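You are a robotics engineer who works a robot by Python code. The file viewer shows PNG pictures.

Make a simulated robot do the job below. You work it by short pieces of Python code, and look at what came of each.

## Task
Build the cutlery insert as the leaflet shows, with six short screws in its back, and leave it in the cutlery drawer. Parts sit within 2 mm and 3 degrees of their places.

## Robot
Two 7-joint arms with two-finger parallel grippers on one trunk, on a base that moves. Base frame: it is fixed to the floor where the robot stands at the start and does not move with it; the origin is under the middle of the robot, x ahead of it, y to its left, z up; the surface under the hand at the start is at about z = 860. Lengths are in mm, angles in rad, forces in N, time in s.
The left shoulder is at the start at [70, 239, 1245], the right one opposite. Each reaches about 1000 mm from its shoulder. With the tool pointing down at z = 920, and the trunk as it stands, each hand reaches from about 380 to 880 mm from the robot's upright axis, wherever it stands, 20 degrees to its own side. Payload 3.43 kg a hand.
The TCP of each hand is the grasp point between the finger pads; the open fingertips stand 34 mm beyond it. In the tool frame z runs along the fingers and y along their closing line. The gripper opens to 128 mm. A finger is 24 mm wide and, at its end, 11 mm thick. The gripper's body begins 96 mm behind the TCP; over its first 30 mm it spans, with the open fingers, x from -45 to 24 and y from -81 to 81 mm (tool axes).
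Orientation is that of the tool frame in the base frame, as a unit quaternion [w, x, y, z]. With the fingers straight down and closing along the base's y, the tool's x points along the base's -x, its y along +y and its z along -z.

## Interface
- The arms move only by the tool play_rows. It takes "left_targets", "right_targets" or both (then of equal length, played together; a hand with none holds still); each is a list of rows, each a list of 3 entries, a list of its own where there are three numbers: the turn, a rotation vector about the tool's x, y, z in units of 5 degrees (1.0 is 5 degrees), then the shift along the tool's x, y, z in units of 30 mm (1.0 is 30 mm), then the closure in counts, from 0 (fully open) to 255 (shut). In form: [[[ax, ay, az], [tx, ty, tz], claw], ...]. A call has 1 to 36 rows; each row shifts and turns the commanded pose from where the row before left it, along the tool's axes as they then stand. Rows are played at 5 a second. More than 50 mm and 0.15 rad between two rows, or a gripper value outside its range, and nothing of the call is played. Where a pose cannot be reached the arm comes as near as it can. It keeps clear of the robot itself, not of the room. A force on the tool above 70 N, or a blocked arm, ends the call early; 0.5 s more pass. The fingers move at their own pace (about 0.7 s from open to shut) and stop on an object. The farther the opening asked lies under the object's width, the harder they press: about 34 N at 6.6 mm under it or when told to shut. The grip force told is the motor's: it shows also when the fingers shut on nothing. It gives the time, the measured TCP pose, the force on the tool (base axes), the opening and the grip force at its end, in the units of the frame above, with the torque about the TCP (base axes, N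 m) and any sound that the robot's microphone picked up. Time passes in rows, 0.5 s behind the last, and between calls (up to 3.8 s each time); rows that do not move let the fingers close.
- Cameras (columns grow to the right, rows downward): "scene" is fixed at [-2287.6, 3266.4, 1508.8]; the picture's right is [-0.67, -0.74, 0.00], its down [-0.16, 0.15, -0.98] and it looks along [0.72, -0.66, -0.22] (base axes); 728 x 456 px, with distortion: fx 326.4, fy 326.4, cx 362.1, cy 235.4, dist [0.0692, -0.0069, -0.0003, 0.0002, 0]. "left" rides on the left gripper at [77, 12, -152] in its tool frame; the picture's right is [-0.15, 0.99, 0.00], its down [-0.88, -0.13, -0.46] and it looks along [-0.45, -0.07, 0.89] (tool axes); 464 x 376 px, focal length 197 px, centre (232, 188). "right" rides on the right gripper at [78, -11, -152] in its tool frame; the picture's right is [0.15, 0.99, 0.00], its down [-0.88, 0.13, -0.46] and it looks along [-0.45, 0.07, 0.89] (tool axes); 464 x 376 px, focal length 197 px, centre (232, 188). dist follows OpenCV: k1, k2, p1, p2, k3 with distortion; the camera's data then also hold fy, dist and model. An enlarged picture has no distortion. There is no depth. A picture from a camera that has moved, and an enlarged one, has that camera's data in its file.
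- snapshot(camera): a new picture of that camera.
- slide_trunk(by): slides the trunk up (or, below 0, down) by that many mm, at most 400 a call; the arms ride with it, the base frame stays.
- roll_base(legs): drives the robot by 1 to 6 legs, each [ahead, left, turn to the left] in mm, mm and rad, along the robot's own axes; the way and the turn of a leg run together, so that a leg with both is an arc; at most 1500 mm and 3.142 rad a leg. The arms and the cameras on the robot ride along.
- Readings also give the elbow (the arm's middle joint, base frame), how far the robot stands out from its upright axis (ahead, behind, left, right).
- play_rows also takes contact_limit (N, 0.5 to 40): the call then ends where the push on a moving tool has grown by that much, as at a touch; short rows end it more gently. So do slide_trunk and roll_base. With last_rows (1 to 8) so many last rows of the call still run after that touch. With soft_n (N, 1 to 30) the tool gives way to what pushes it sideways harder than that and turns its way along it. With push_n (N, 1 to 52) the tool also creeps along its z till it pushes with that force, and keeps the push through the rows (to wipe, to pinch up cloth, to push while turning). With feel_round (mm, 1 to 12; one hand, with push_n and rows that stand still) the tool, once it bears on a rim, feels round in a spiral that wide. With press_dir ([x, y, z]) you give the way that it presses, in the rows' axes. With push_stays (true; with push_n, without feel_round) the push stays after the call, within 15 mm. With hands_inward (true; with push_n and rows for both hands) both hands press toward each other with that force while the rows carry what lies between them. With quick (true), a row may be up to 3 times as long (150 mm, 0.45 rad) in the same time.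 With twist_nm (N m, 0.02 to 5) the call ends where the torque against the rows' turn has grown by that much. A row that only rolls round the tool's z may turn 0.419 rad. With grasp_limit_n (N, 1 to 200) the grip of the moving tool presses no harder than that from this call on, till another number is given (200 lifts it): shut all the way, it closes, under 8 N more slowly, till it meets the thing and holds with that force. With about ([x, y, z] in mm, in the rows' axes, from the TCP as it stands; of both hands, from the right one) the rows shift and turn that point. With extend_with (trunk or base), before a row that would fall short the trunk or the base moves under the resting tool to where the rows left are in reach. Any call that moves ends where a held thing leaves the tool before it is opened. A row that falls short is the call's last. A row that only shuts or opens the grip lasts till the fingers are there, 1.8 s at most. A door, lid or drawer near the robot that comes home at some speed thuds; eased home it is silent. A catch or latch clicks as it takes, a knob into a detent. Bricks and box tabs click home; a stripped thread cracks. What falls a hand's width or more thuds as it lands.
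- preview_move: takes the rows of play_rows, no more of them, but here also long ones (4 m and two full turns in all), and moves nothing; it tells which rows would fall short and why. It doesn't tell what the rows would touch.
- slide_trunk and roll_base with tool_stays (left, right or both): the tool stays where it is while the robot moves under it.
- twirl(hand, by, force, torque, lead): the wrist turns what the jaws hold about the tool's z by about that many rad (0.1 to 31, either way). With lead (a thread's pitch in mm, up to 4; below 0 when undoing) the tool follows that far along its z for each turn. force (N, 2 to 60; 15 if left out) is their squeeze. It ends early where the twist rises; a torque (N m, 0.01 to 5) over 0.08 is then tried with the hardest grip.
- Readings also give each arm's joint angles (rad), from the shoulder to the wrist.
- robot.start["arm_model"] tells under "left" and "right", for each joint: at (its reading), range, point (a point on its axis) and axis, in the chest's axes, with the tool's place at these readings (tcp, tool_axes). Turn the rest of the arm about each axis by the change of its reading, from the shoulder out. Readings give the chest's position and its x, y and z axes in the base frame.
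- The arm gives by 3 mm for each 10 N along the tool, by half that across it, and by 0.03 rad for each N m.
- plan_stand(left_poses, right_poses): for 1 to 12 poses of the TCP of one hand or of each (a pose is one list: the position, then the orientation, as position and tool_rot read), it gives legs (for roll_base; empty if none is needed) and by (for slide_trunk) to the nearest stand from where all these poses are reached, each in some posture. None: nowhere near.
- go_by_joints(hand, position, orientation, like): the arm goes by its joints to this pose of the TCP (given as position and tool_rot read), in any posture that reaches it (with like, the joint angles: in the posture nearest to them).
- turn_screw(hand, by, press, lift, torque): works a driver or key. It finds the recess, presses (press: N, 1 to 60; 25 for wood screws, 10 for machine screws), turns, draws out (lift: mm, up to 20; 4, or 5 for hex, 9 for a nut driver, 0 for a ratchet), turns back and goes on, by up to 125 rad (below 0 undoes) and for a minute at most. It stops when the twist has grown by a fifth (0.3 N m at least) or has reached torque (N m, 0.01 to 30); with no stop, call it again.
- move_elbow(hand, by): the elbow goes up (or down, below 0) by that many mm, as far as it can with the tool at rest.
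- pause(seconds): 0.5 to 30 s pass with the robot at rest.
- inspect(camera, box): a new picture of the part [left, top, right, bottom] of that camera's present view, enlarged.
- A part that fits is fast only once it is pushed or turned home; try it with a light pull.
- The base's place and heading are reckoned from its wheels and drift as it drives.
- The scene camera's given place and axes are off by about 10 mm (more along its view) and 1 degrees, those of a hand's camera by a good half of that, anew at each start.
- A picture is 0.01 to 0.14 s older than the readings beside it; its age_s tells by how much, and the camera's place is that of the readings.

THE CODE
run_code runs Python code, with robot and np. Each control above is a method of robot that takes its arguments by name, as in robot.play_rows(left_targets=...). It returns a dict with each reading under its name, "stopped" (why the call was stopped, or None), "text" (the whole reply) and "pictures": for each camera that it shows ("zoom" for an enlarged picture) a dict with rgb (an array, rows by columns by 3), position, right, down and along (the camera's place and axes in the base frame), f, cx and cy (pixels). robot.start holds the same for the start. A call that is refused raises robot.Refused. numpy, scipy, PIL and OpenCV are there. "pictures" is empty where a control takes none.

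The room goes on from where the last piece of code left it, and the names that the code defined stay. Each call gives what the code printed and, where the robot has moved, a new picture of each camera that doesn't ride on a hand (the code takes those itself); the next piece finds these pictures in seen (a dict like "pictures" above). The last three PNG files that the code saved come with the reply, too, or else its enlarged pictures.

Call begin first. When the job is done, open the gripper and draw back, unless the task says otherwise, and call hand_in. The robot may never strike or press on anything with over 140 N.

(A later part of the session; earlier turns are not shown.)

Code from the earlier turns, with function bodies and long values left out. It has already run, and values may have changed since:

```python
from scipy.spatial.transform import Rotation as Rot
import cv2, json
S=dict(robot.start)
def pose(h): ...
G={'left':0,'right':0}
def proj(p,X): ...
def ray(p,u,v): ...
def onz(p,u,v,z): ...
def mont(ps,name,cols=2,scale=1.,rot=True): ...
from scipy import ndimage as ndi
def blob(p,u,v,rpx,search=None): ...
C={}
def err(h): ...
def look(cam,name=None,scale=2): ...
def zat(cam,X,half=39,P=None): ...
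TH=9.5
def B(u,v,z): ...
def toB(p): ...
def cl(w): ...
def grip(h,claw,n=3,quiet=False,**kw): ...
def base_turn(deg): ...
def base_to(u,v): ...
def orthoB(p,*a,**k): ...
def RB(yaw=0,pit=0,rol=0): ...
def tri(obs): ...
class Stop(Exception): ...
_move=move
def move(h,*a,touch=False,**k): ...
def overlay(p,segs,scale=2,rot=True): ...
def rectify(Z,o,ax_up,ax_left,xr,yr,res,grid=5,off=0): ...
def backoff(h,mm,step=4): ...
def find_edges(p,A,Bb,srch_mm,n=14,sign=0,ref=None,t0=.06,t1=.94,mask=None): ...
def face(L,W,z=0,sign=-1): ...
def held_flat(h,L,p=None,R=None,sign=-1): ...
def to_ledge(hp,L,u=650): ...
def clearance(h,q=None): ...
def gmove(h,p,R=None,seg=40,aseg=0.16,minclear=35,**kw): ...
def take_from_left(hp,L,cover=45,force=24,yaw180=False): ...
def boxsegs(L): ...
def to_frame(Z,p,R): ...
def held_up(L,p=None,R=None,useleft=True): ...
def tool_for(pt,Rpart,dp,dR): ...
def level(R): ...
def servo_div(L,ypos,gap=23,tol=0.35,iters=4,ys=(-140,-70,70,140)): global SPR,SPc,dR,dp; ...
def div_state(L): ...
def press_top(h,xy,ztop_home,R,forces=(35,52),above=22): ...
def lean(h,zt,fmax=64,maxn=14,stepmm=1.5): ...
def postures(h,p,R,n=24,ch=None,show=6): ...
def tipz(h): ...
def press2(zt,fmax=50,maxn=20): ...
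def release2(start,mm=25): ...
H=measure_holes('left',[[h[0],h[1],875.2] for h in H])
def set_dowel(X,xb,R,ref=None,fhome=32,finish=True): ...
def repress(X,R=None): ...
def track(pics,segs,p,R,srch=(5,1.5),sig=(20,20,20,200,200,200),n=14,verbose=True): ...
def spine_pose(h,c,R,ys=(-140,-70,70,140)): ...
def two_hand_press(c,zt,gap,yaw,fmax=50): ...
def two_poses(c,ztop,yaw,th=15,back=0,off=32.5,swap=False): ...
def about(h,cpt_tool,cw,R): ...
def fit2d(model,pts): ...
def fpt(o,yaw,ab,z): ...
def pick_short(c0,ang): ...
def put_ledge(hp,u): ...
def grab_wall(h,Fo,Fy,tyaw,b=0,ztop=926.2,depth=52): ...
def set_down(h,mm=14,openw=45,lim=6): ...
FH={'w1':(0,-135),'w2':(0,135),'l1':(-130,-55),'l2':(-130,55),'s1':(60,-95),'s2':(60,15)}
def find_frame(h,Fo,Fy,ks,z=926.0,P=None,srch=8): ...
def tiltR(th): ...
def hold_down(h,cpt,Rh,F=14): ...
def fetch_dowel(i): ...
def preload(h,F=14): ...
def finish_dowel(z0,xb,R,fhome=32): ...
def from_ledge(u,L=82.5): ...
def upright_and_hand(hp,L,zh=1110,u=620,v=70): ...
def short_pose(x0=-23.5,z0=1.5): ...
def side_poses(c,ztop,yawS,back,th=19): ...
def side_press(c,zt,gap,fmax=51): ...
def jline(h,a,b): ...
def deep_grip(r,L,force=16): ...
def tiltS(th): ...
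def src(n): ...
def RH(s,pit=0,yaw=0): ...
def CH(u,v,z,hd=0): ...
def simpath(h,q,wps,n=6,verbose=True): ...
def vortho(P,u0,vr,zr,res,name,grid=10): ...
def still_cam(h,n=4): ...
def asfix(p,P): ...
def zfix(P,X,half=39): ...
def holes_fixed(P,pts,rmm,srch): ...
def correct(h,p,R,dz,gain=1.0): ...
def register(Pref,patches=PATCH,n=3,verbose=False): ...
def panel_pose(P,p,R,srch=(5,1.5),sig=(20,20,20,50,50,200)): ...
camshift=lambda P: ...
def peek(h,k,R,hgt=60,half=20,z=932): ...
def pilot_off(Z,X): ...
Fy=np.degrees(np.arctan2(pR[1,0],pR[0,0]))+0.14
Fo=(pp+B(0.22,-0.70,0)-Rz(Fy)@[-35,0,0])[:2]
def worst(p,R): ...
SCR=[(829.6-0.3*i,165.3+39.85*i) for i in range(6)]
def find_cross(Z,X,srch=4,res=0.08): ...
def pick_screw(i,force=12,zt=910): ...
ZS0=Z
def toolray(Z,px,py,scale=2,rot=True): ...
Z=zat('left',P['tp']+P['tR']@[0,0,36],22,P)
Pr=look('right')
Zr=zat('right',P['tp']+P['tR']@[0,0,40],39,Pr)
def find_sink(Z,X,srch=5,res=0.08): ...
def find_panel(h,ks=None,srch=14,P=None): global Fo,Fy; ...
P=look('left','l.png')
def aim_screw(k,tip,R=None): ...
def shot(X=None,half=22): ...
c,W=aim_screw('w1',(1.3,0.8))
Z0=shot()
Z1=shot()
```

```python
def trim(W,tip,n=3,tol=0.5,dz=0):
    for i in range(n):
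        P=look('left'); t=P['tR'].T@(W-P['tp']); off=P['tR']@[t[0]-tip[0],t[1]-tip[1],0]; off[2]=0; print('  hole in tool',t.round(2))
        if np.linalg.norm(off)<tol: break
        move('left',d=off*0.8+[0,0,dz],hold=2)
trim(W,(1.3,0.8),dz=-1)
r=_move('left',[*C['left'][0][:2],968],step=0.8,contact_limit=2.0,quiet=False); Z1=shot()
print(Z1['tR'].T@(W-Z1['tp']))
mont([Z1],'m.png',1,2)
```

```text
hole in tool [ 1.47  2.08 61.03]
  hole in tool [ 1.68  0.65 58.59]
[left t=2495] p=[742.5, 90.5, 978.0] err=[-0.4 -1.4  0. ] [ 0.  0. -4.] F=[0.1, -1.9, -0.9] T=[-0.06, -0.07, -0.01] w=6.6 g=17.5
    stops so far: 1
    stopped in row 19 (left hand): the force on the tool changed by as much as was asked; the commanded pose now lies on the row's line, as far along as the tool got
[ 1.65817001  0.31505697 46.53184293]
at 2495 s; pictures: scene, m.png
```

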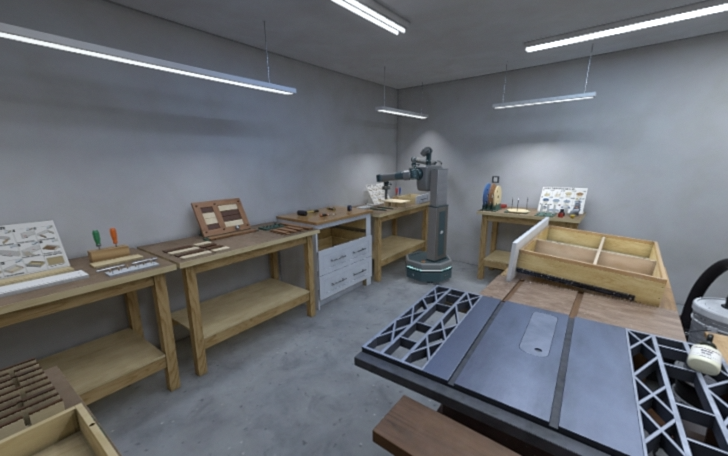

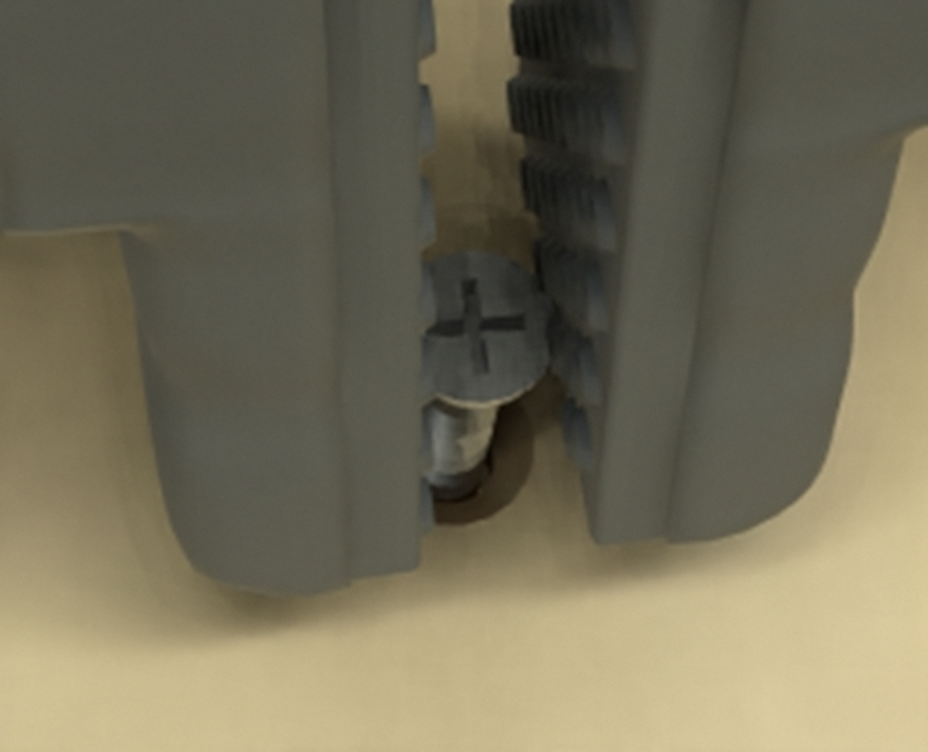

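```python
move('left',d=B(0,-0.7,0),hold=2,quiet=False)
r=_move('left',d=[0,0,-7],step=0.6,contact_limit=2.0,quiet=False); Z1=shot()
print(Z1['tR'].T@(W-Z1['tp']))
mont([Z1],'m.png',1,2)
```

```text
[left t=2496] p=[743.3, 90.2, 977.8] err=[ 0.3 -1.  -0.2] [ 2.  0. -2.] F=[0.09, 0.42, 0.22] T=[0.0, 0.02, 0.01] w=6.6 g=17.1
    stops so far: 1
[left t=2498] p=[743.8, 90.1, 976.7] err=[ 0.8 -1.1  0. ] [-0.  2. -4.] F=[-1.1, 1.3, 0.5] T=[0.02, 0.03, 0.01] w=6.5 g=16.9
    stops so far: 1
    stopped in row 7 (left hand): the force on the tool changed by as much as was asked; the commanded pose now lies on the row's line, as far along as the tool got
[ 3.29791502  0.95862993 44.41177227]
at 2498 s; pictures: scene, m.png
```

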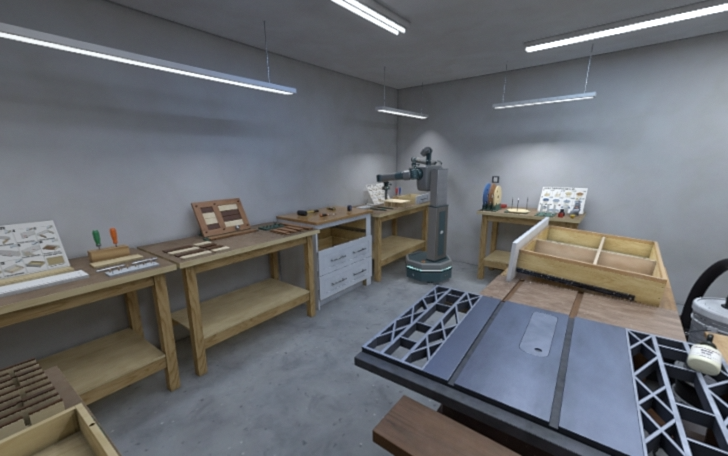

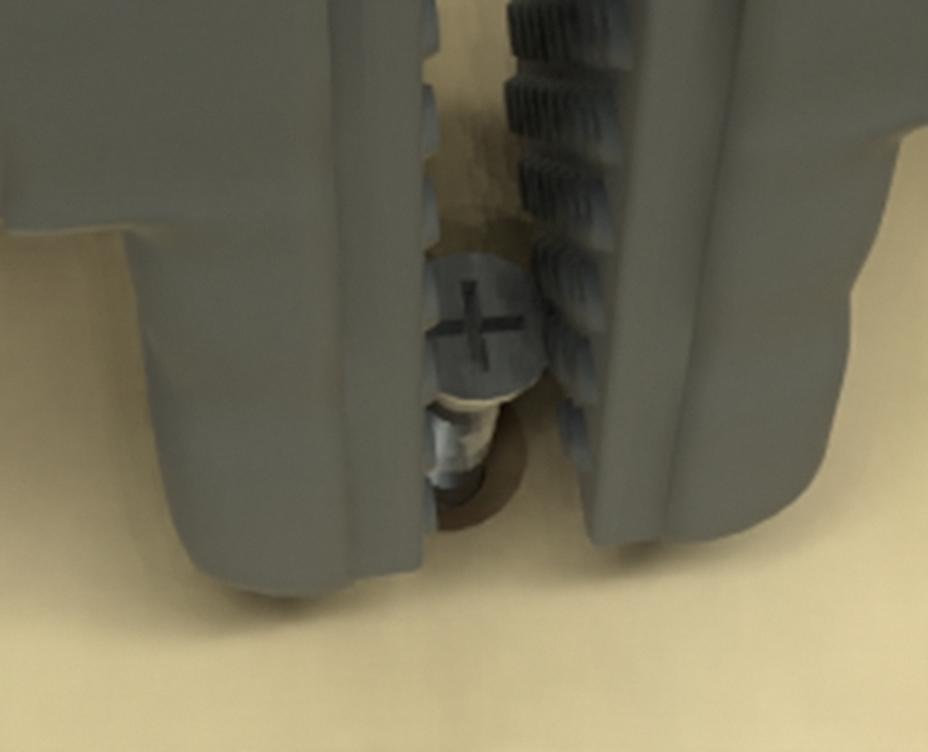

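```python
move('left',d=B(-1.2,0,0),hold=2,quiet=False)
grip('left',cl(13),n=3); Z0=shot()
move('left',d=[0,0,20],step=5,claw=cl(22),hold=2); 
P=look('left'); Z1=zat('left',W+[0,0,8],22,P); Xa,sc,an=find_cross(Z1,W+[0,0,13]); print(toB(Xa),sc)
move('left',d=B(70,12,20),step=15,hold=3)
P=look('left'); Z2=zat('left',W+[0,0,8],22,P); Xb,sc,an=find_cross(Z2,W+[0,0,13]); print(toB(Xb),sc)
H=tri([(Z1,*proj(Z1,Xa)[0]),(Z2,*proj(Z2,Xb)[0])]); print(H, toB(H[0] if isinstance(H,tuple) else H),toB(W))
mont([Z0,Z1,Z2],'m.png',3,1.1)
```

```text
[left t=2499] p=[742.9, 88.6, 976.6] err=[ 1.1 -2.4 -0.1] [ 2.  0. -4.] F=[0.39, 0.46, -0.03] T=[0.0, 0.0, -0.01] w=6.5 g=16.9
    stops so far: 1
[left t=2500] p=[742.6, 88.0, 976.5] err=[ 0.8 -3.  -0.2] [ 2.  0. -4.] F=[0.34, 0.17, 0.05] T=[-0.01, 0.03, 0.0] w=13.3 g=0.1
    stops so far: 1
[745.84976413 -35.31857484 945.2       ] 0.8687991
[746.72976413 -35.07857484 945.2       ] 0.7596315
Traceback (most recent call last):
  File "code158", line 7, in <module>
    H=tri([(Z1,*proj(Z1,Xa)[0]),(Z2,*proj(Z2,Xb)[0])]); print(H, toB(H[0] if isinstance(H,tuple) else H),toB(W))
  File "code30", line 10, in tri
    for p,uv in obs:
        ^^^^
ValueError: too many values to unpack (expected 2)
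at 2503 s; pictures: scene, 3383_zoom.png, 3387_zoom.png, 3391_zoom.png
```

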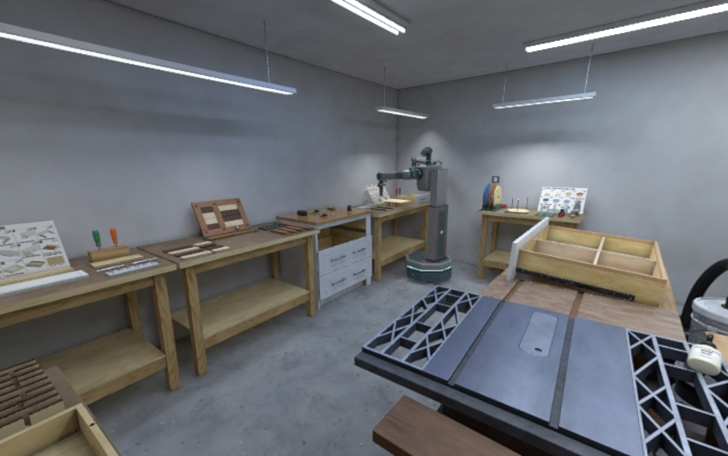

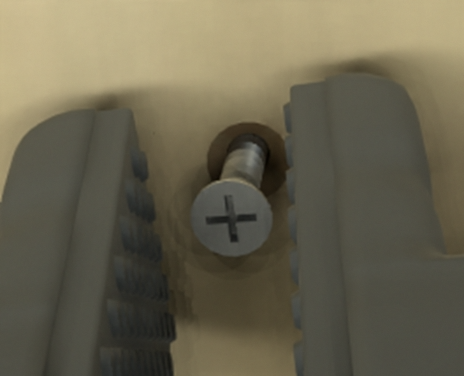

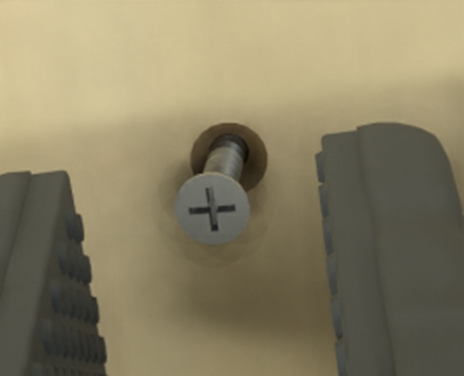

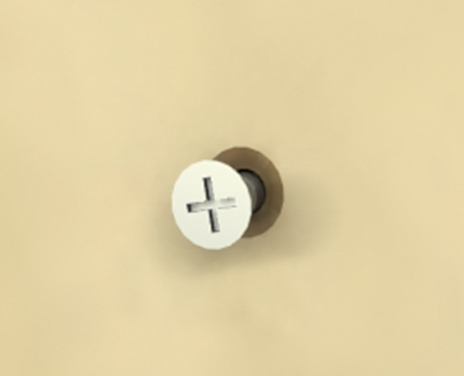

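```python
H=tri([(Z1,proj(Z1,Xa)[0]),(Z2,proj(Z2,Xb)[0])]); print(H); print(toB(H[0] if isinstance(H,tuple) else H),toB(W))
ims=[]
for k in ('l1','s1','w2'):
    im,Z=peek('left',k,RB(0),80); ims.append(pilot_off(Z,fpt(Fo,Fy,FH[k],932)))
mont(ims,'m.png',3,1.1)
```

```text
(array([742.3912131 ,  88.30641604, 942.68949535]), array([0.05, 0.05]))
[746.78452673 -35.43454567 942.68949535] [745.62976413 -33.21857484 932.2       ]
left clear (194, 'leaflet') elbow [ 616.  143. 1270.]
l1 cam off [ -0.5  -0.  232.5]
rim r 4.25 rim centre [ 666.39 -162.16]
left clear (158, 'leaflet') elbow [ 612.  310. 1265.]
s1 cam off [ -0.4  -2.2 227.8]
rim r 4.30 rim centre [705.66  26.89]
left clear (316, 'leaflet') elbow [ 615.  290. 1256.]
w2 cam off [ -1.    1.4 230. ]
rim r 4.30 rim centre [476.09 -33.29]
at 2520 s; pictures: scene, m.png
```

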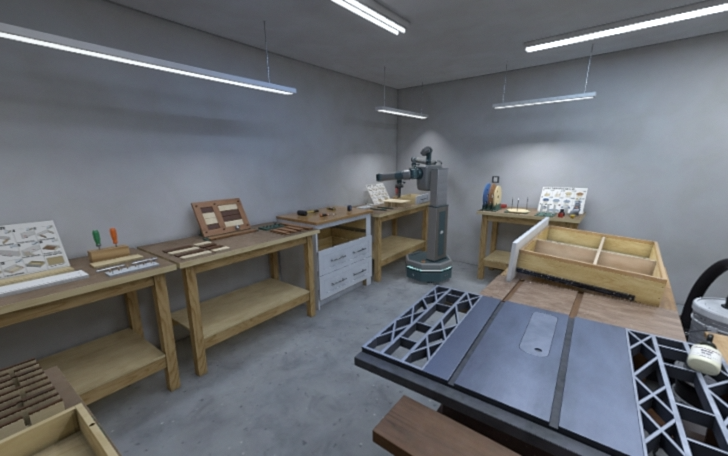

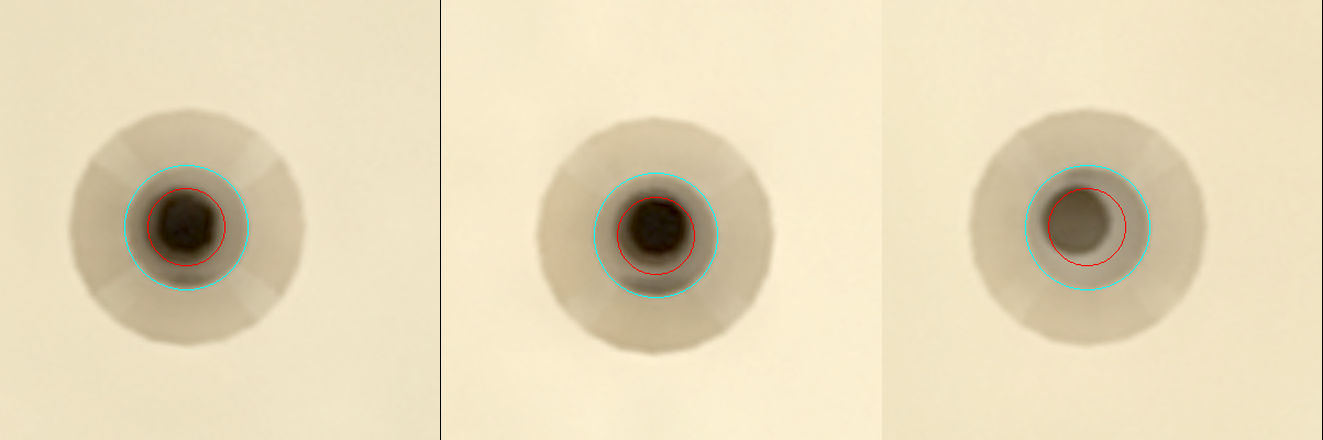

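```python
gmove('left',B(560,-20,1120),RB(0)); gmove('left',B(600,120,1200),RB(0))
base_turn(10); base_to(120,-100)
for h in C: print(h,toB(C[h][0]).round(0),toB(S[h+'_elbow']).round(0))
G['right']=0
gmove('right',B(800,-485,1170),RB(0)); move('right',hold=3)
Pr=look('right','r.png'); Zd=zat('right',B(865,-485,1000),70,Pr); mont([Zd],'m.png',1,2)
```

```text
left clear (360, 'leaflet') elbow [ 611.  312. 1323.]
left clear (407, 'bench') elbow [ 547.  447. 1358.]
base [85.5, -5.0, 0.339] [ 84. -19.   0.] stopped None out [596.0, 299.0, 612.0, 645.0]
    stops so far: 1
base [132.5, -77.3, 0.341] [118. -98.   0.] stopped None out [595.0, 299.0, 615.0, 642.0]
    stops so far: 1
right [ 706. -308. 1221.] [ 544. -596. 1390.]
left [ 555.  211. 1198.] [ 389.  499. 1359.]
right clear (94, 'wallR') elbow [ 507. -646. 1347.]
at 2538 s; pictures: scene, r.png, m.png
```

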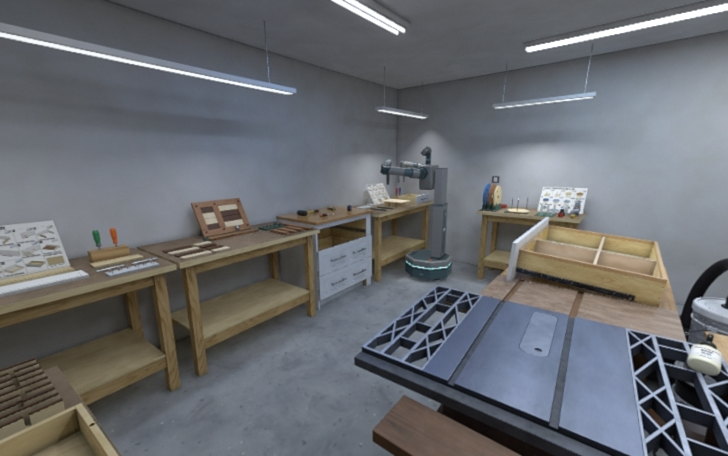

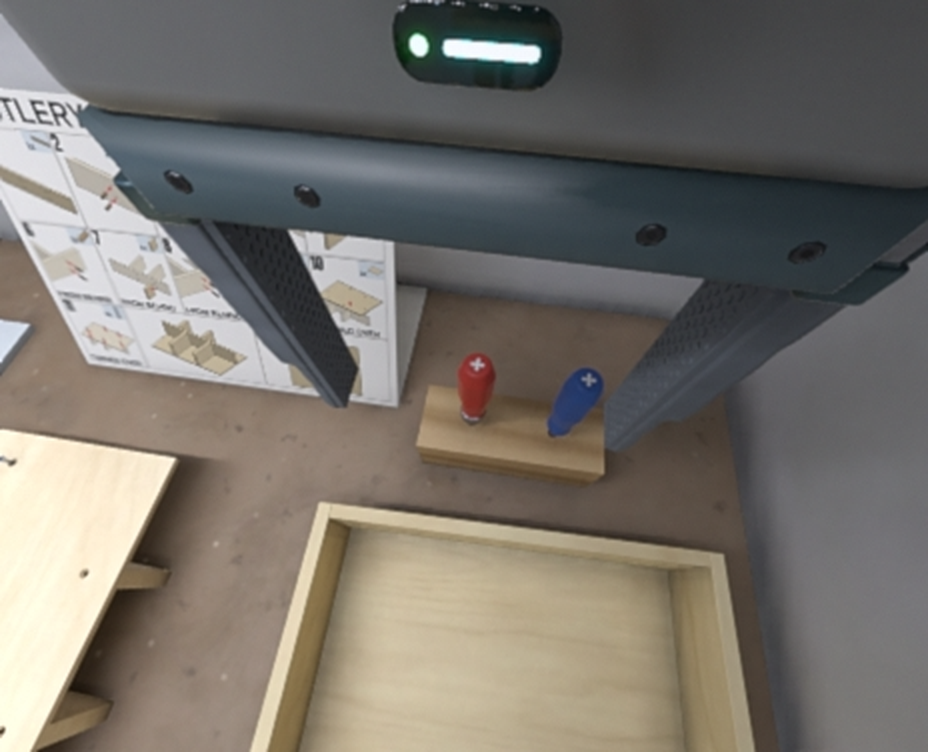

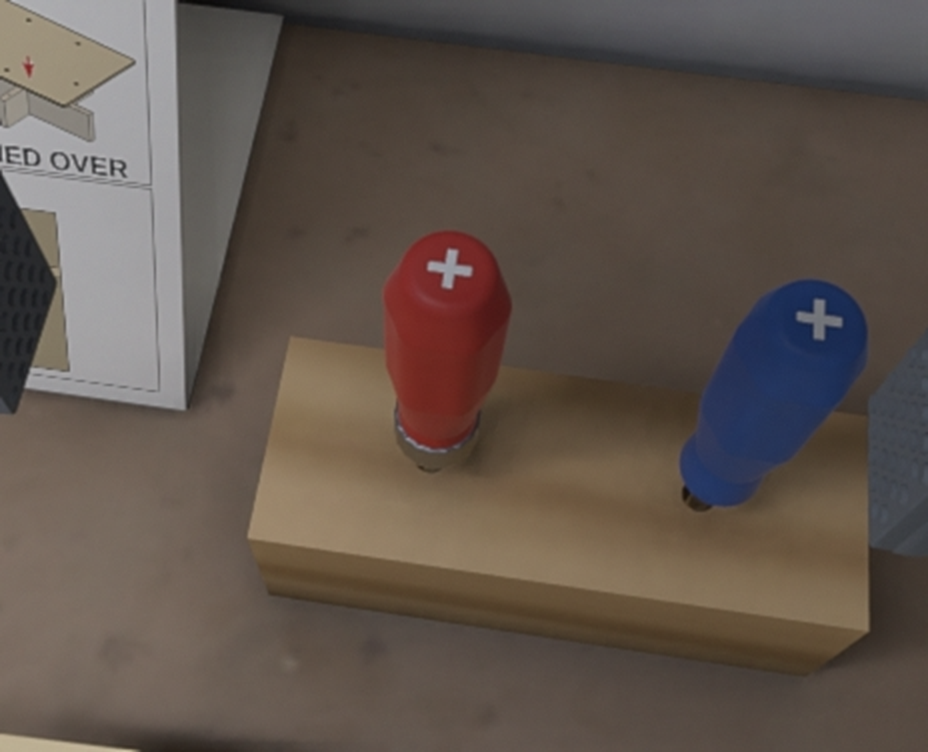

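```python
def white_centre(Z,X,rmm=14):
    (u,v),zc=proj(Z,X); r=rmm*Z['f']/zc; a=Z['rgb'].astype(float); yy,xx=np.mgrid[:a.shape[0],:a.shape[1]]+.5
    m=(np.hypot(xx-u,yy-v)<r); red=m&(a[...,0]>a[...,1]*2.0); red=ndi.binary_fill_holes(ndi.binary_closing(red,iterations=2))
    w=red&(a[...,1]>0.75*a[...,0])&(a[...,1]>90); lab,n=ndi.label(w); k=1+np.argmax(ndi.sum(w,lab,range(1,n+1))); w=lab==k
    return np.array([xx[w].mean(),yy[w].mean()])
Xg=onz(Zd,464-450/2,376-269/2,1056); print(toB(Xg))
obs=[(Zd,white_centre(Zd,Xg))]; Zl=[Zd]
for p,R in [(B(890,-470,1130),RB(0)),(B(760,-420,1100),RB(-25,-25))]:
    gmove('right',p,R); move('right',hold=3); P=look('right'); Z=zat('right',Xg-[0,0,45],70,P); obs.append((Z,white_centre(Z,Xg))); Zl.append(Z)
DT,e=tri(obs); print('top',toB(DT).round(2),e)
b=toB(DT)
mont([Zl[1],Zl[2],orthoB(Zl[1],b[2]-14,[b[0]-28,b[0]+28],[b[1]-28,b[1]+28],0.12,None,10),orthoB(Zl[0],b[2]-14,[b[0]-28,b[0]+28],[b[1]-28,b[1]+28],0.12,None,10)],'m.png',2,1.5)
```

```text
[ 866.56696004 -479.47479012 1056.        ]
right clear (160, 'wallR') elbow [ 569. -580. 1340.]
right clear (74, 'wallR') elbow [ 484. -666. 1322.]
top [ 867.21 -479.44 1055.28] [0.16 0.36 0.41]
at 2546 s; pictures: scene, m.png
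```

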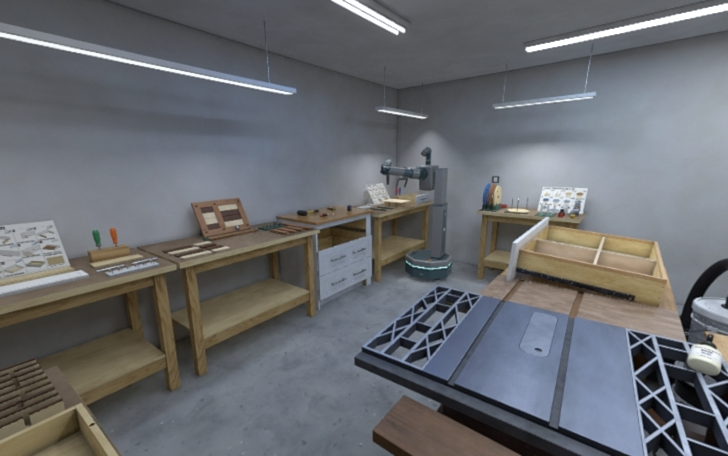

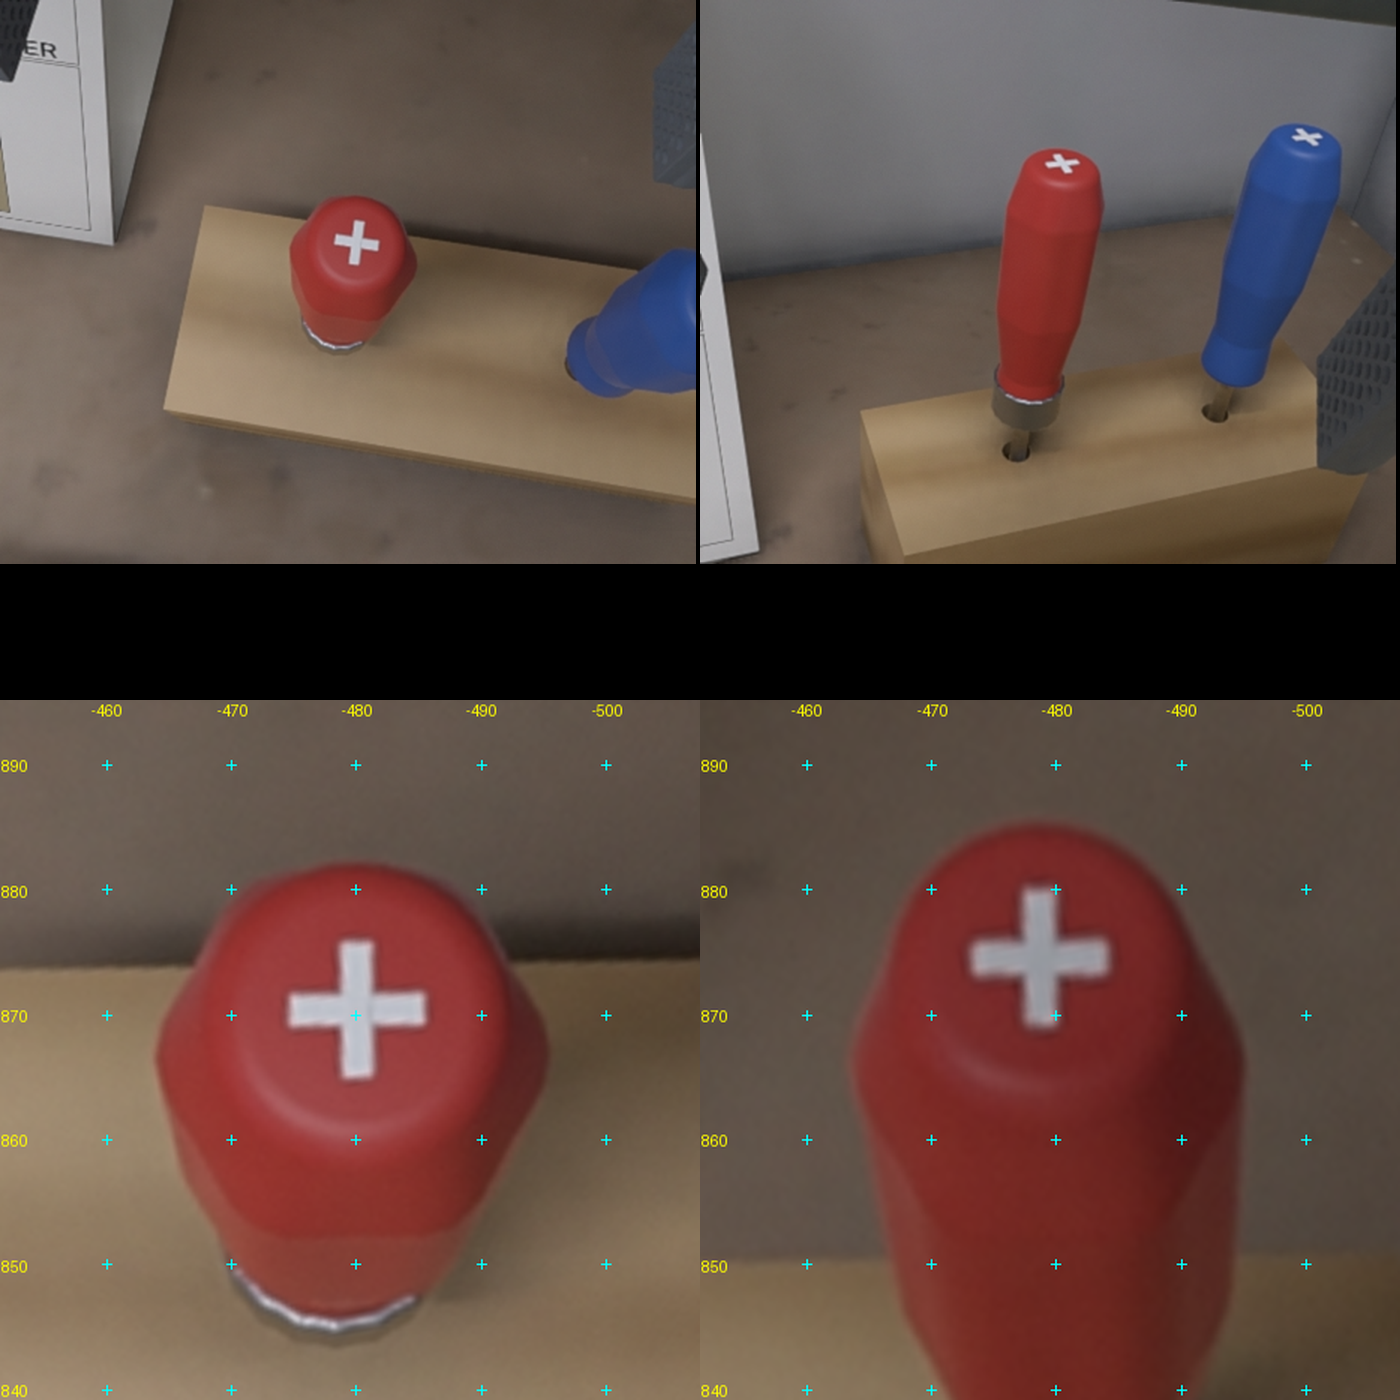

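```python
Z=Zl[2]; d=Z['position']-DT; d[2]=0; d/=np.linalg.norm(d); left=np.cross([0,0,1],-d)
im=rectify(Z,np.array([DT[0],DT[1],0]),np.array([0,0,1.]),left,[920,1070],[-40,40],0.15,10); im.save('o.png')
for z in (930,935,940): print(z,toB(onz(Z,464-(1016-700)/1.5,376-451/1.5,z)).round(1),toB(onz(Z,464-(1215-700)/1.5,376-412/1.5,z)).round(1))
# block top corner (near left) from three views
c=tri([(Zl[0],(464-248/2,376-539/2)),(Zl[1],(464-164/1.5,376-409/1.5)),(Zl[2],(464-(905-700)/1.5,376-554/1.5))]); print(toB(c[0]),c[1])
c2=tri([(Zl[0],(464-292/2,376-337/2)),(Zl[1],(464-205/1.5,376-206/1.5)),(Zl[2],(464-(861-700)/1.5,376-411/1.5))]); print(toB(c2[0]),c2[1])
```

```text
930 [ 867.1 -476.4  930. ] [ 868.7 -561.4  930. ]
935 [ 862.9 -474.5  935. ] [ 864.4 -557.9  935. ]
940 [ 858.7 -472.6  940. ] [ 860.2 -554.5  940. ]
[ 830.99295412 -425.09998282  930.32455513] [0.52 0.39 0.46]
[ 901.17487772 -424.10956121  929.32814387] [0.1  0.2  0.25]
at 2546 s; pictures: o.png
```

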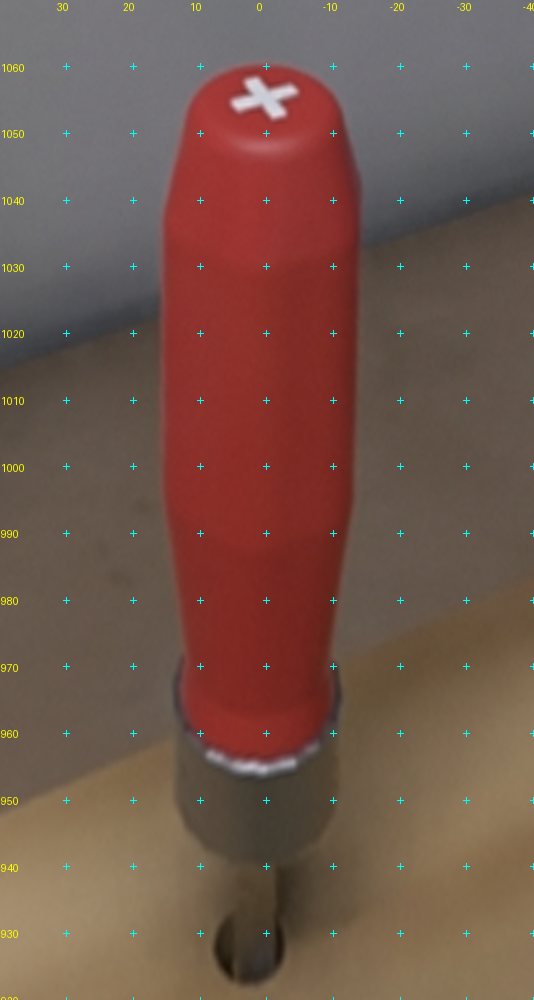

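```python
def red_axis(Zs_,top,zs):
    A=[];bb=[]
    for Z in Zs_:
        d=Z['position']-top; d[2]=0; d/=np.linalg.norm(d); left=np.cross([0,0,1],-d); a=Z['rgb'].astype(float); redness=(a[...,0]-a[...,1])/(a[...,0]+a[...,1]+10)
        o=[]
        for z in zs:
            s=np.arange(-22,22,0.05); uv,_=proj(Z,np.array([top[0],top[1],z])+s[:,None]*left); pr=ndi.map_coordinates(redness,[uv[:,1]-.5,uv[:,0]-.5],order=1)
            m=np.where(pr>0.33)[0]; o.append((s[m[0]]+s[m[-1]])/2); A.append(left[:2]*(top[2]-z)); bb.append(o[-1])
        print(toB(left).round(2),np.round(o,2))
    return np.linalg.lstsq(np.array(A),np.array(bb),rcond=None)[0]
ln=red_axis([Zl[0],Zl[2]],DT,[1030,1020,1010,1000,990,980,970]); print(toB([*ln,0]))
Rg=RB(-30)
gmove('right',DT+[0,0,75],Rg,claw=cl(52)); move('right',DT+[0,0,45],Rg,step=8,hold=3)
P=look('right'); Z4=zat('right',DT-[0,0,30],50,P); w=white_centre(Z4,DT); Wt=onz(Z4,*w,DT[2]); print(toB(Wt),Z4['tR'].T@(Wt-Z4['tp']))
mont([P,Z4],'m.png',2,1.5)
```

```text
[-0.1   0.99  0.  ] [ 0.08 -0.35  0.7   1.13  1.83  1.53  1.7 ]
[0.42 0.91 0.  ] [0.9  1.08 1.18 1.35 1.28 1.35 1.58]
[0.00690772 0.01992629 0.        ]
right clear (138, 'wallR') elbow [ 551. -605. 1339.]
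[ 866.95610289 -478.81583516 1055.28196654] [ 1.64041124  0.15613832 45.76819853]
at 2553 s; pictures: scene, m.png
```

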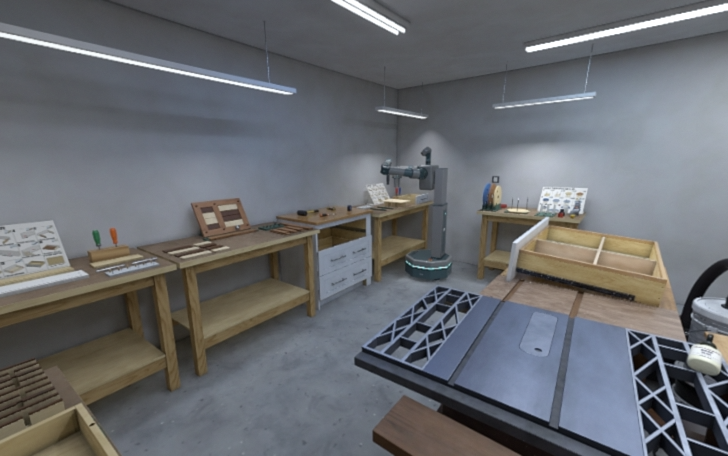

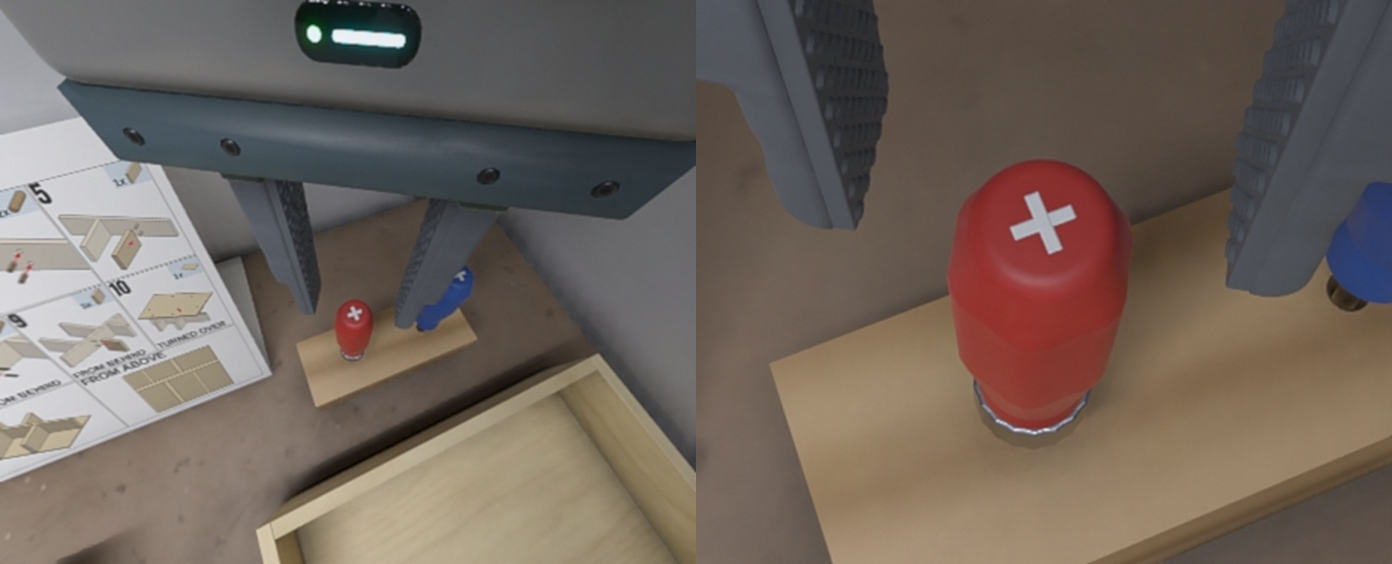

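```python
Rg=Rot.from_rotvec(B(1,0,0)*0.015).as_matrix()@RB(-30); ax=Rg[:,2]; DT=(DT+Wt)/2
move('right',DT-ax*10,Rg,step=6,hold=2,contact_limit=5)
move('right',DT+ax*37,Rg,step=6,hold=3,contact_limit=5)
for i in range(4):
    P=look('right'); Z4=zat('right',DT,50,P); w=white_centre(Z4,DT); Wt=onz(Z4,*w,DT[2]); t=Z4['tR'].T@(Wt-Z4['tp']); print(toB(Wt).round(2),t.round(2),err('right'))
    off=Z4['tR']@[t[0],t[1]+0.6,0]
    if np.linalg.norm(off)<0.5: break
    move('right',d=off*0.8,hold=2)
grip('right',cl(34),n=2,quiet=True)
grip('right',255,n=7,grasp_limit_n=200)
GRIP0=(pose('right'),C['right'])
P=look('right'); Z5=zat('right',DT,50,P); w=white_centre(Z5,DT); Wt=onz(Z5,*w,DT[2]); TOPT=Z5['tR'].T@(Wt-Z5['tp']); print(TOPT.round(2))
mont([P,Z5],'m.png',2,1.5)
```

```text
[ 866.41 -479.48 1055.28] [  1.07  -0.47 -37.26] (array([-0.3, -0.4, -0.2]), array([ 4.,  0., -0.]))
[ 867.12 -480.27 1055.28] [ -0.09  -0.23 -36.56] (array([ 0.4, -1.1,  0.8]), array([ 4.,  0., -0.]))
[right t=2561] p=[933.4, -329.3, 1019.2] err=[-0.  -0.8  0.9] [0. 1. 2.] F=[-0.09, 0.27, 0.82] T=[0.03, -0.02, 0.04] w=26.8 g=34.5
    stops so far: 1
[ -0.05  -0.53 -36.23]
at 2561 s; pictures: scene, m.png
```

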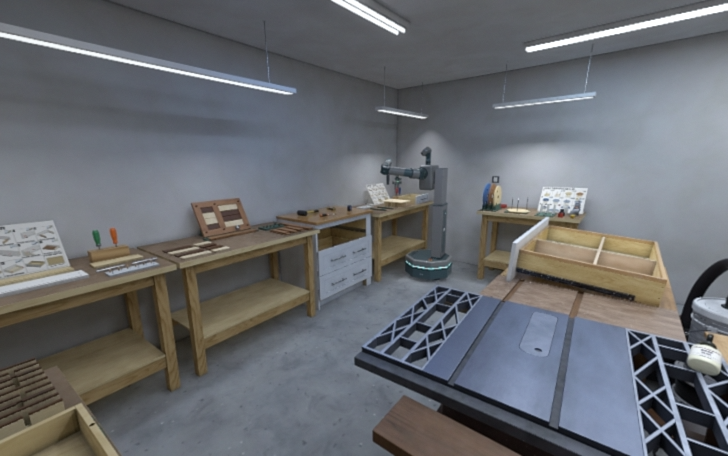

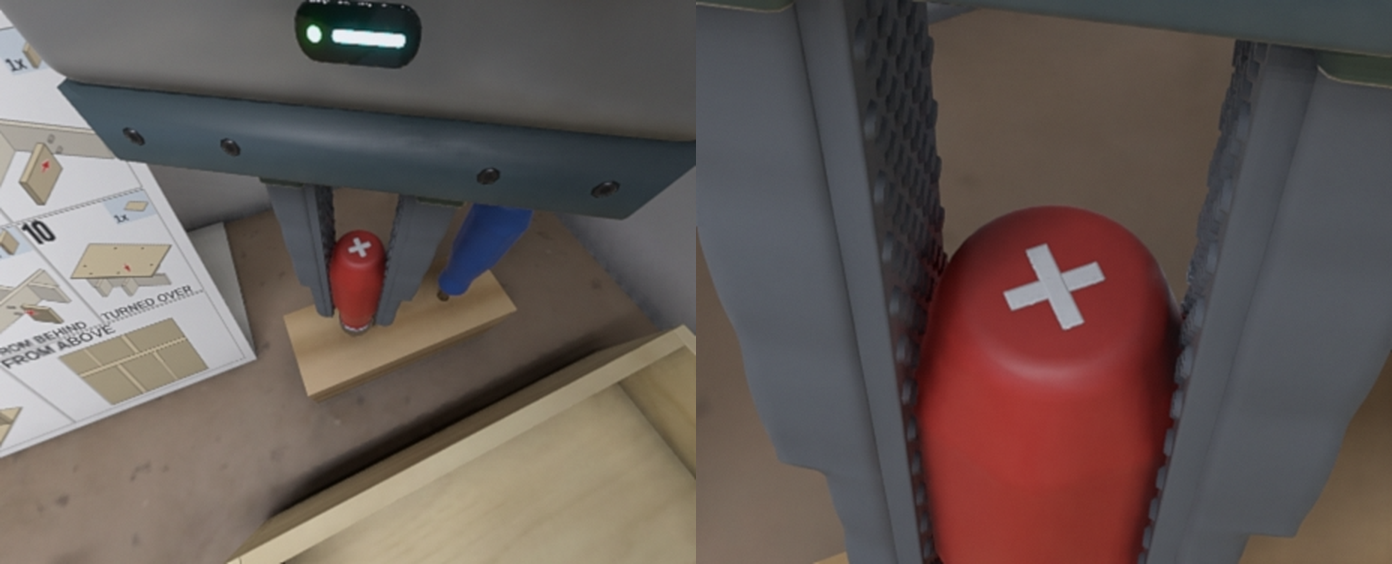

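```python
move('right',d=-ax*75,step=5,contact_limit=6,quiet=False)
move('right',d=[0,0,45],R=RB(-30),step=10,hold=3,quiet=False)
P=look('right'); Z6=zat('right',P['tp']+P['tR']@[0,0,150],30,P); Z7=zat('right',B(867,-476,930),30,P)
b=blob(Z7,*proj(Z7,B(867,-476.4,930))[0],5.2*Z7['f']/proj(Z7,B(867,-476.4,930))[1]); print(b)
mont([overlay(Z6,[[P['tp']+P['tR']@[0,-0.6,z] for z in (100,170)]]+[[P['tp']+P['tR']@[0,y,z] for y in (-6,6)] for z in (140,150,160)],2)],'m.png',1)
```

```text
[right t=2564] p=[935.6, -330.5, 1093.4] err=[ 2.  -0.9  0.1] [0. 1. 4.] F=[0.1, 0.2, -0.9] T=[0.0, -0.01, 0.0] w=26.8 g=34.3
    stops so far: 1
[right t=2566] p=[934.7, -328.4, 1138.3] err=[1.1 1.2 0. ] [ 1.  4. -0.] F=[0.15, -0.03, -0.5] T=[-0.01, -0.02, -0.01] w=26.8 g=34.0
    stops so far: 1
(229.9320068359375, 187.1018829345703, 44.38574981689453, 46.991615295410156)
at 2566 s; pictures: scene, m.png
```

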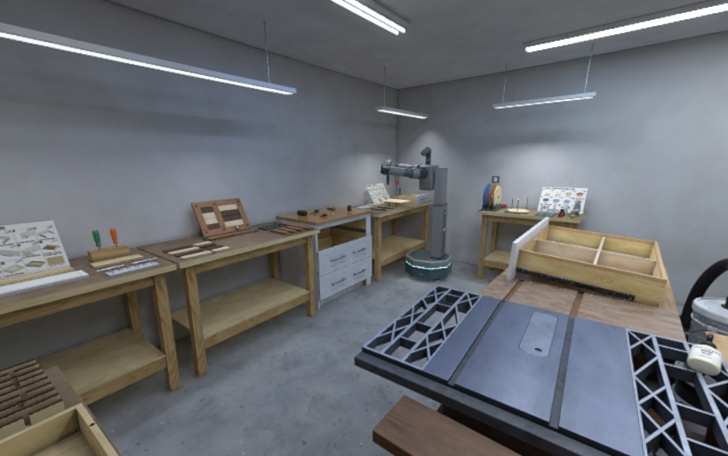

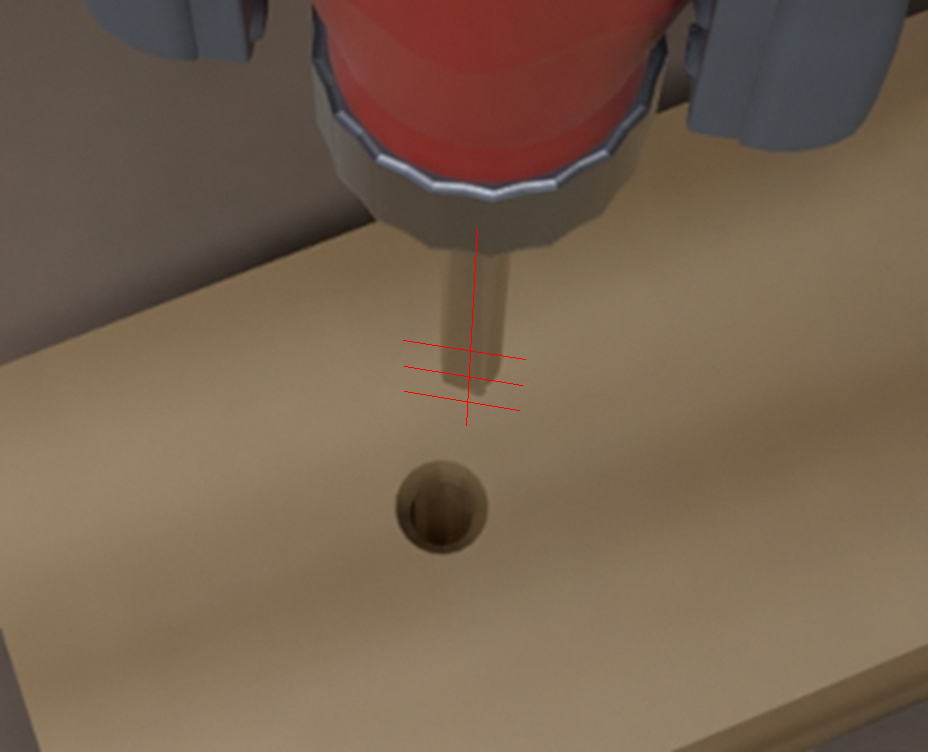

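```python
print('block hole',toB(onz(Z7,b[0],b[1],930)))
gmove('right',B(850,-470,1240),RB(-30)); gmove('right',B(660,-230,1240),RB(-60))
base_to(85,-10); base_turn(-5)
for h in C: print(h,toB(C[h][0]).round(0),toB(S[h+'_elbow']).round(0))
gmove('right',B(620,-200,1200),RB(-60))
gmove('left',B(640,30,1130),RB(0),claw=cl(60)); move('left',hold=3)
Pl=look('left','l.png'); find_panel('left',P=Pl,srch=16)
```

```text
block hole [ 866.66848003 -476.40716218  930.        ]
right clear (144, 'wallR') elbow [ 546. -596. 1384.]
right clear (187, 'wallR') elbow [ 572. -553. 1415.]
base [83.4, 9.0, 0.341] [84. -5.  0.] stopped None out [581.0, 299.0, 612.0, 601.0]
    stops so far: 1
base [82.4, 5.1, 0.069] [82. -9.  0.] stopped None out [580.0, 299.0, 613.0, 600.0]
    stops so far: 1
right [ 571. -286. 1239.] [ 398. -571. 1417.]
left [ 588.  169. 1199.] [ 510.  492. 1359.]
right clear (241, 'wallR') elbow [ 467. -502. 1404.]
left clear (340, 'leaflet') elbow [ 582.  358. 1325.]
w1 [745.  -31.7 932.2] 0.93; w2 [475.4 -32.4 932.2] 0.90; l1 [ 665.4 -161.6  932.2] 0.95; l2 [ 555.6 -161.9  932.2] 0.94; s1 [704.9  28.1 932.2] 0.98; s2 [595.1  27.8 932.2] 0.96; 
panel [610.18 -32.     0.  ] yaw 90.14 res 0.28
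at 2592 s; pictures: scene, l.png
```

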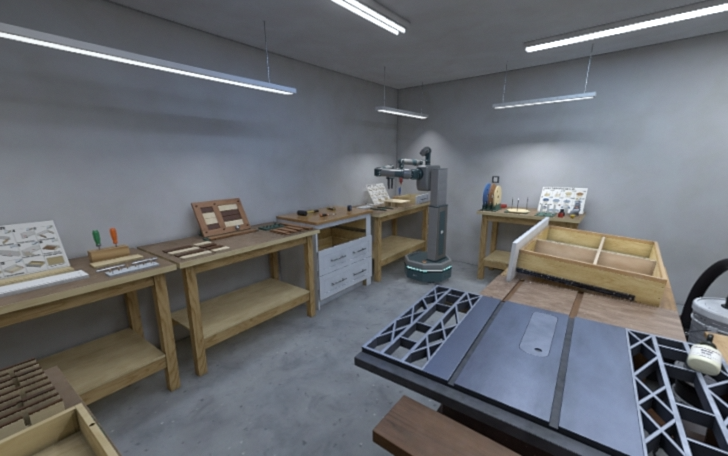

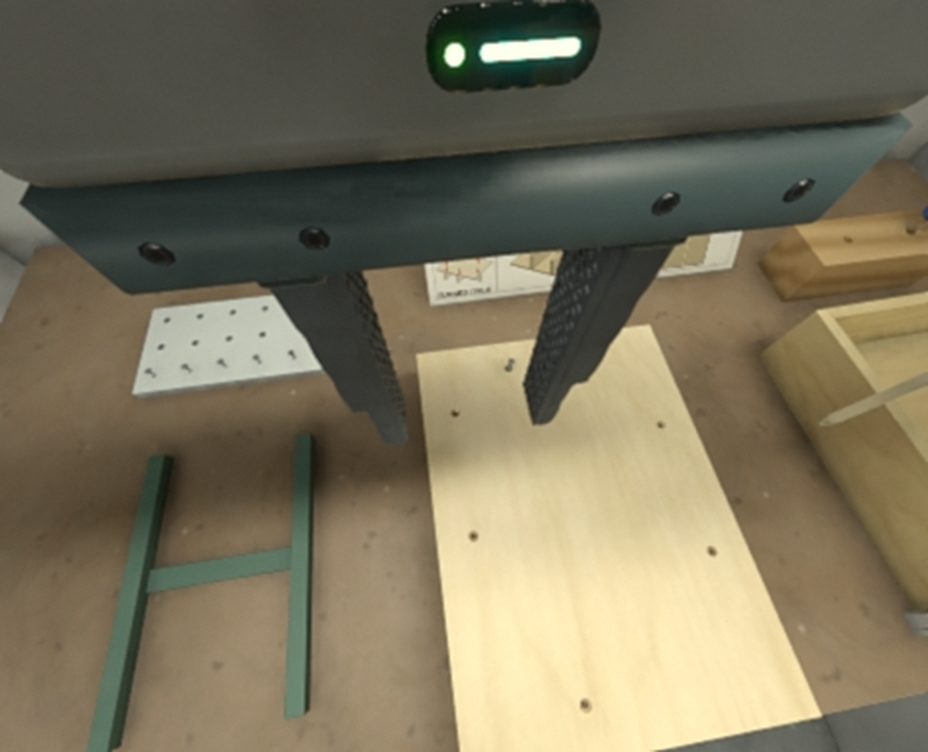

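```python
def head_in_tool(zh):
    P=look('left'); X=P['tp']+P['tR']@[0,-0.4,zh]; Z=zat('left',X,22,P); w,sc,an=find_cross(Z,X,3); t=Z['tR'].T@(w-Z['tp']); print('head in tool',t.round(2),'%.2f'%sc); return t,sc,Z
def pick_screw(i,force=8,zh=28.0):
    u,v=SCR[i]; X=B(u,v,882.8); R=RB(0)
    gmove('left',B(u,v,max(975,min(C['left'][0][2],1010))),R,claw=cl(22)); move('left',B(u,v,928),step=10,hold=3)
    P=look('left'); Z=zat('left',X,30,P); W,sc,an=find_cross(Z,X,5); t=Z['tR'].T@(W-Z['tp'])
    print('cross',toB(W).round(2),'score %.2f'%sc,'in tool',t.round(2))
    if sc<0.55: raise Stop('no cross')
    off=Z['tR']@[t[0],t[1]+0.4,0]; off[2]=0
    c=C['left'][0]+off; move('left',[c[0],c[1],882.8+zh+0.5],step=2.5,contact_limit=3,hold=2,claw=cl(15))
    for j in range(3):
        P=look('left'); Z=zat('left',W,22,P); W2,sc,an=find_cross(Z,W,3); t=Z['tR'].T@(W2-Z['tp']); off=Z['tR']@[t[0],t[1]+0.4,t[2]-zh]; print('  in tool',t.round(2),'%.2f'%sc)
        if np.hypot(*off[:2])<0.6 and abs(off[2])<1.2: break
        move('left',d=off*0.8,hold=2)
    grip('left',255,n=9,grasp_limit_n=force)
    move('left',d=[0,0,14],step=2,contact_limit=6)
    move('left',d=[0,0,30],step=10,hold=1)
    return head_in_tool(t[2])
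gmove('right',B(560,-330,1220),RB(-60))
SCR=[(828.3-0.3*i,166.6+39.85*i) for i in range(6)]
th,sc,Zh=pick_screw(1)
mont([overlay(Zh,[[Zh['tp']+Zh['tR']@[th[0],th[1],th[2]+z] for z in (0,20)],[Zh['tp']+Zh['tR']@[th[0],th[1]+y,th[2]+20] for y in (-3,3)]],2)],'m.png',1)
```

```text
right clear (138, 'wallR') elbow [ 368. -600. 1392.]
left clear (186, 'leaflet') elbow [ 559.  418. 1264.]
cross [827.22 206.87 882.8 ] score 0.95 in tool [-0.9   0.96 44.23]
  in tool [ 1.01 -0.44 28.82] 0.96
  in tool [ 0.71  0.05 27.47] 0.96
  in tool [-0.28 -0.61 27.5 ] 0.96
[left t=2611] p=[782.4, 342.8, 909.8] err=[ 0.6  0.9 -1.3] [-2. -0. -6.] F=[0.02, 0.07, 0.2] T=[0.01, -0.02, 0.0] w=6.9 g=21.3
    stops so far: 1
head in tool [ 0.7 -0.3 27.5] 0.69
at 2614 s; pictures: scene, m.png
```

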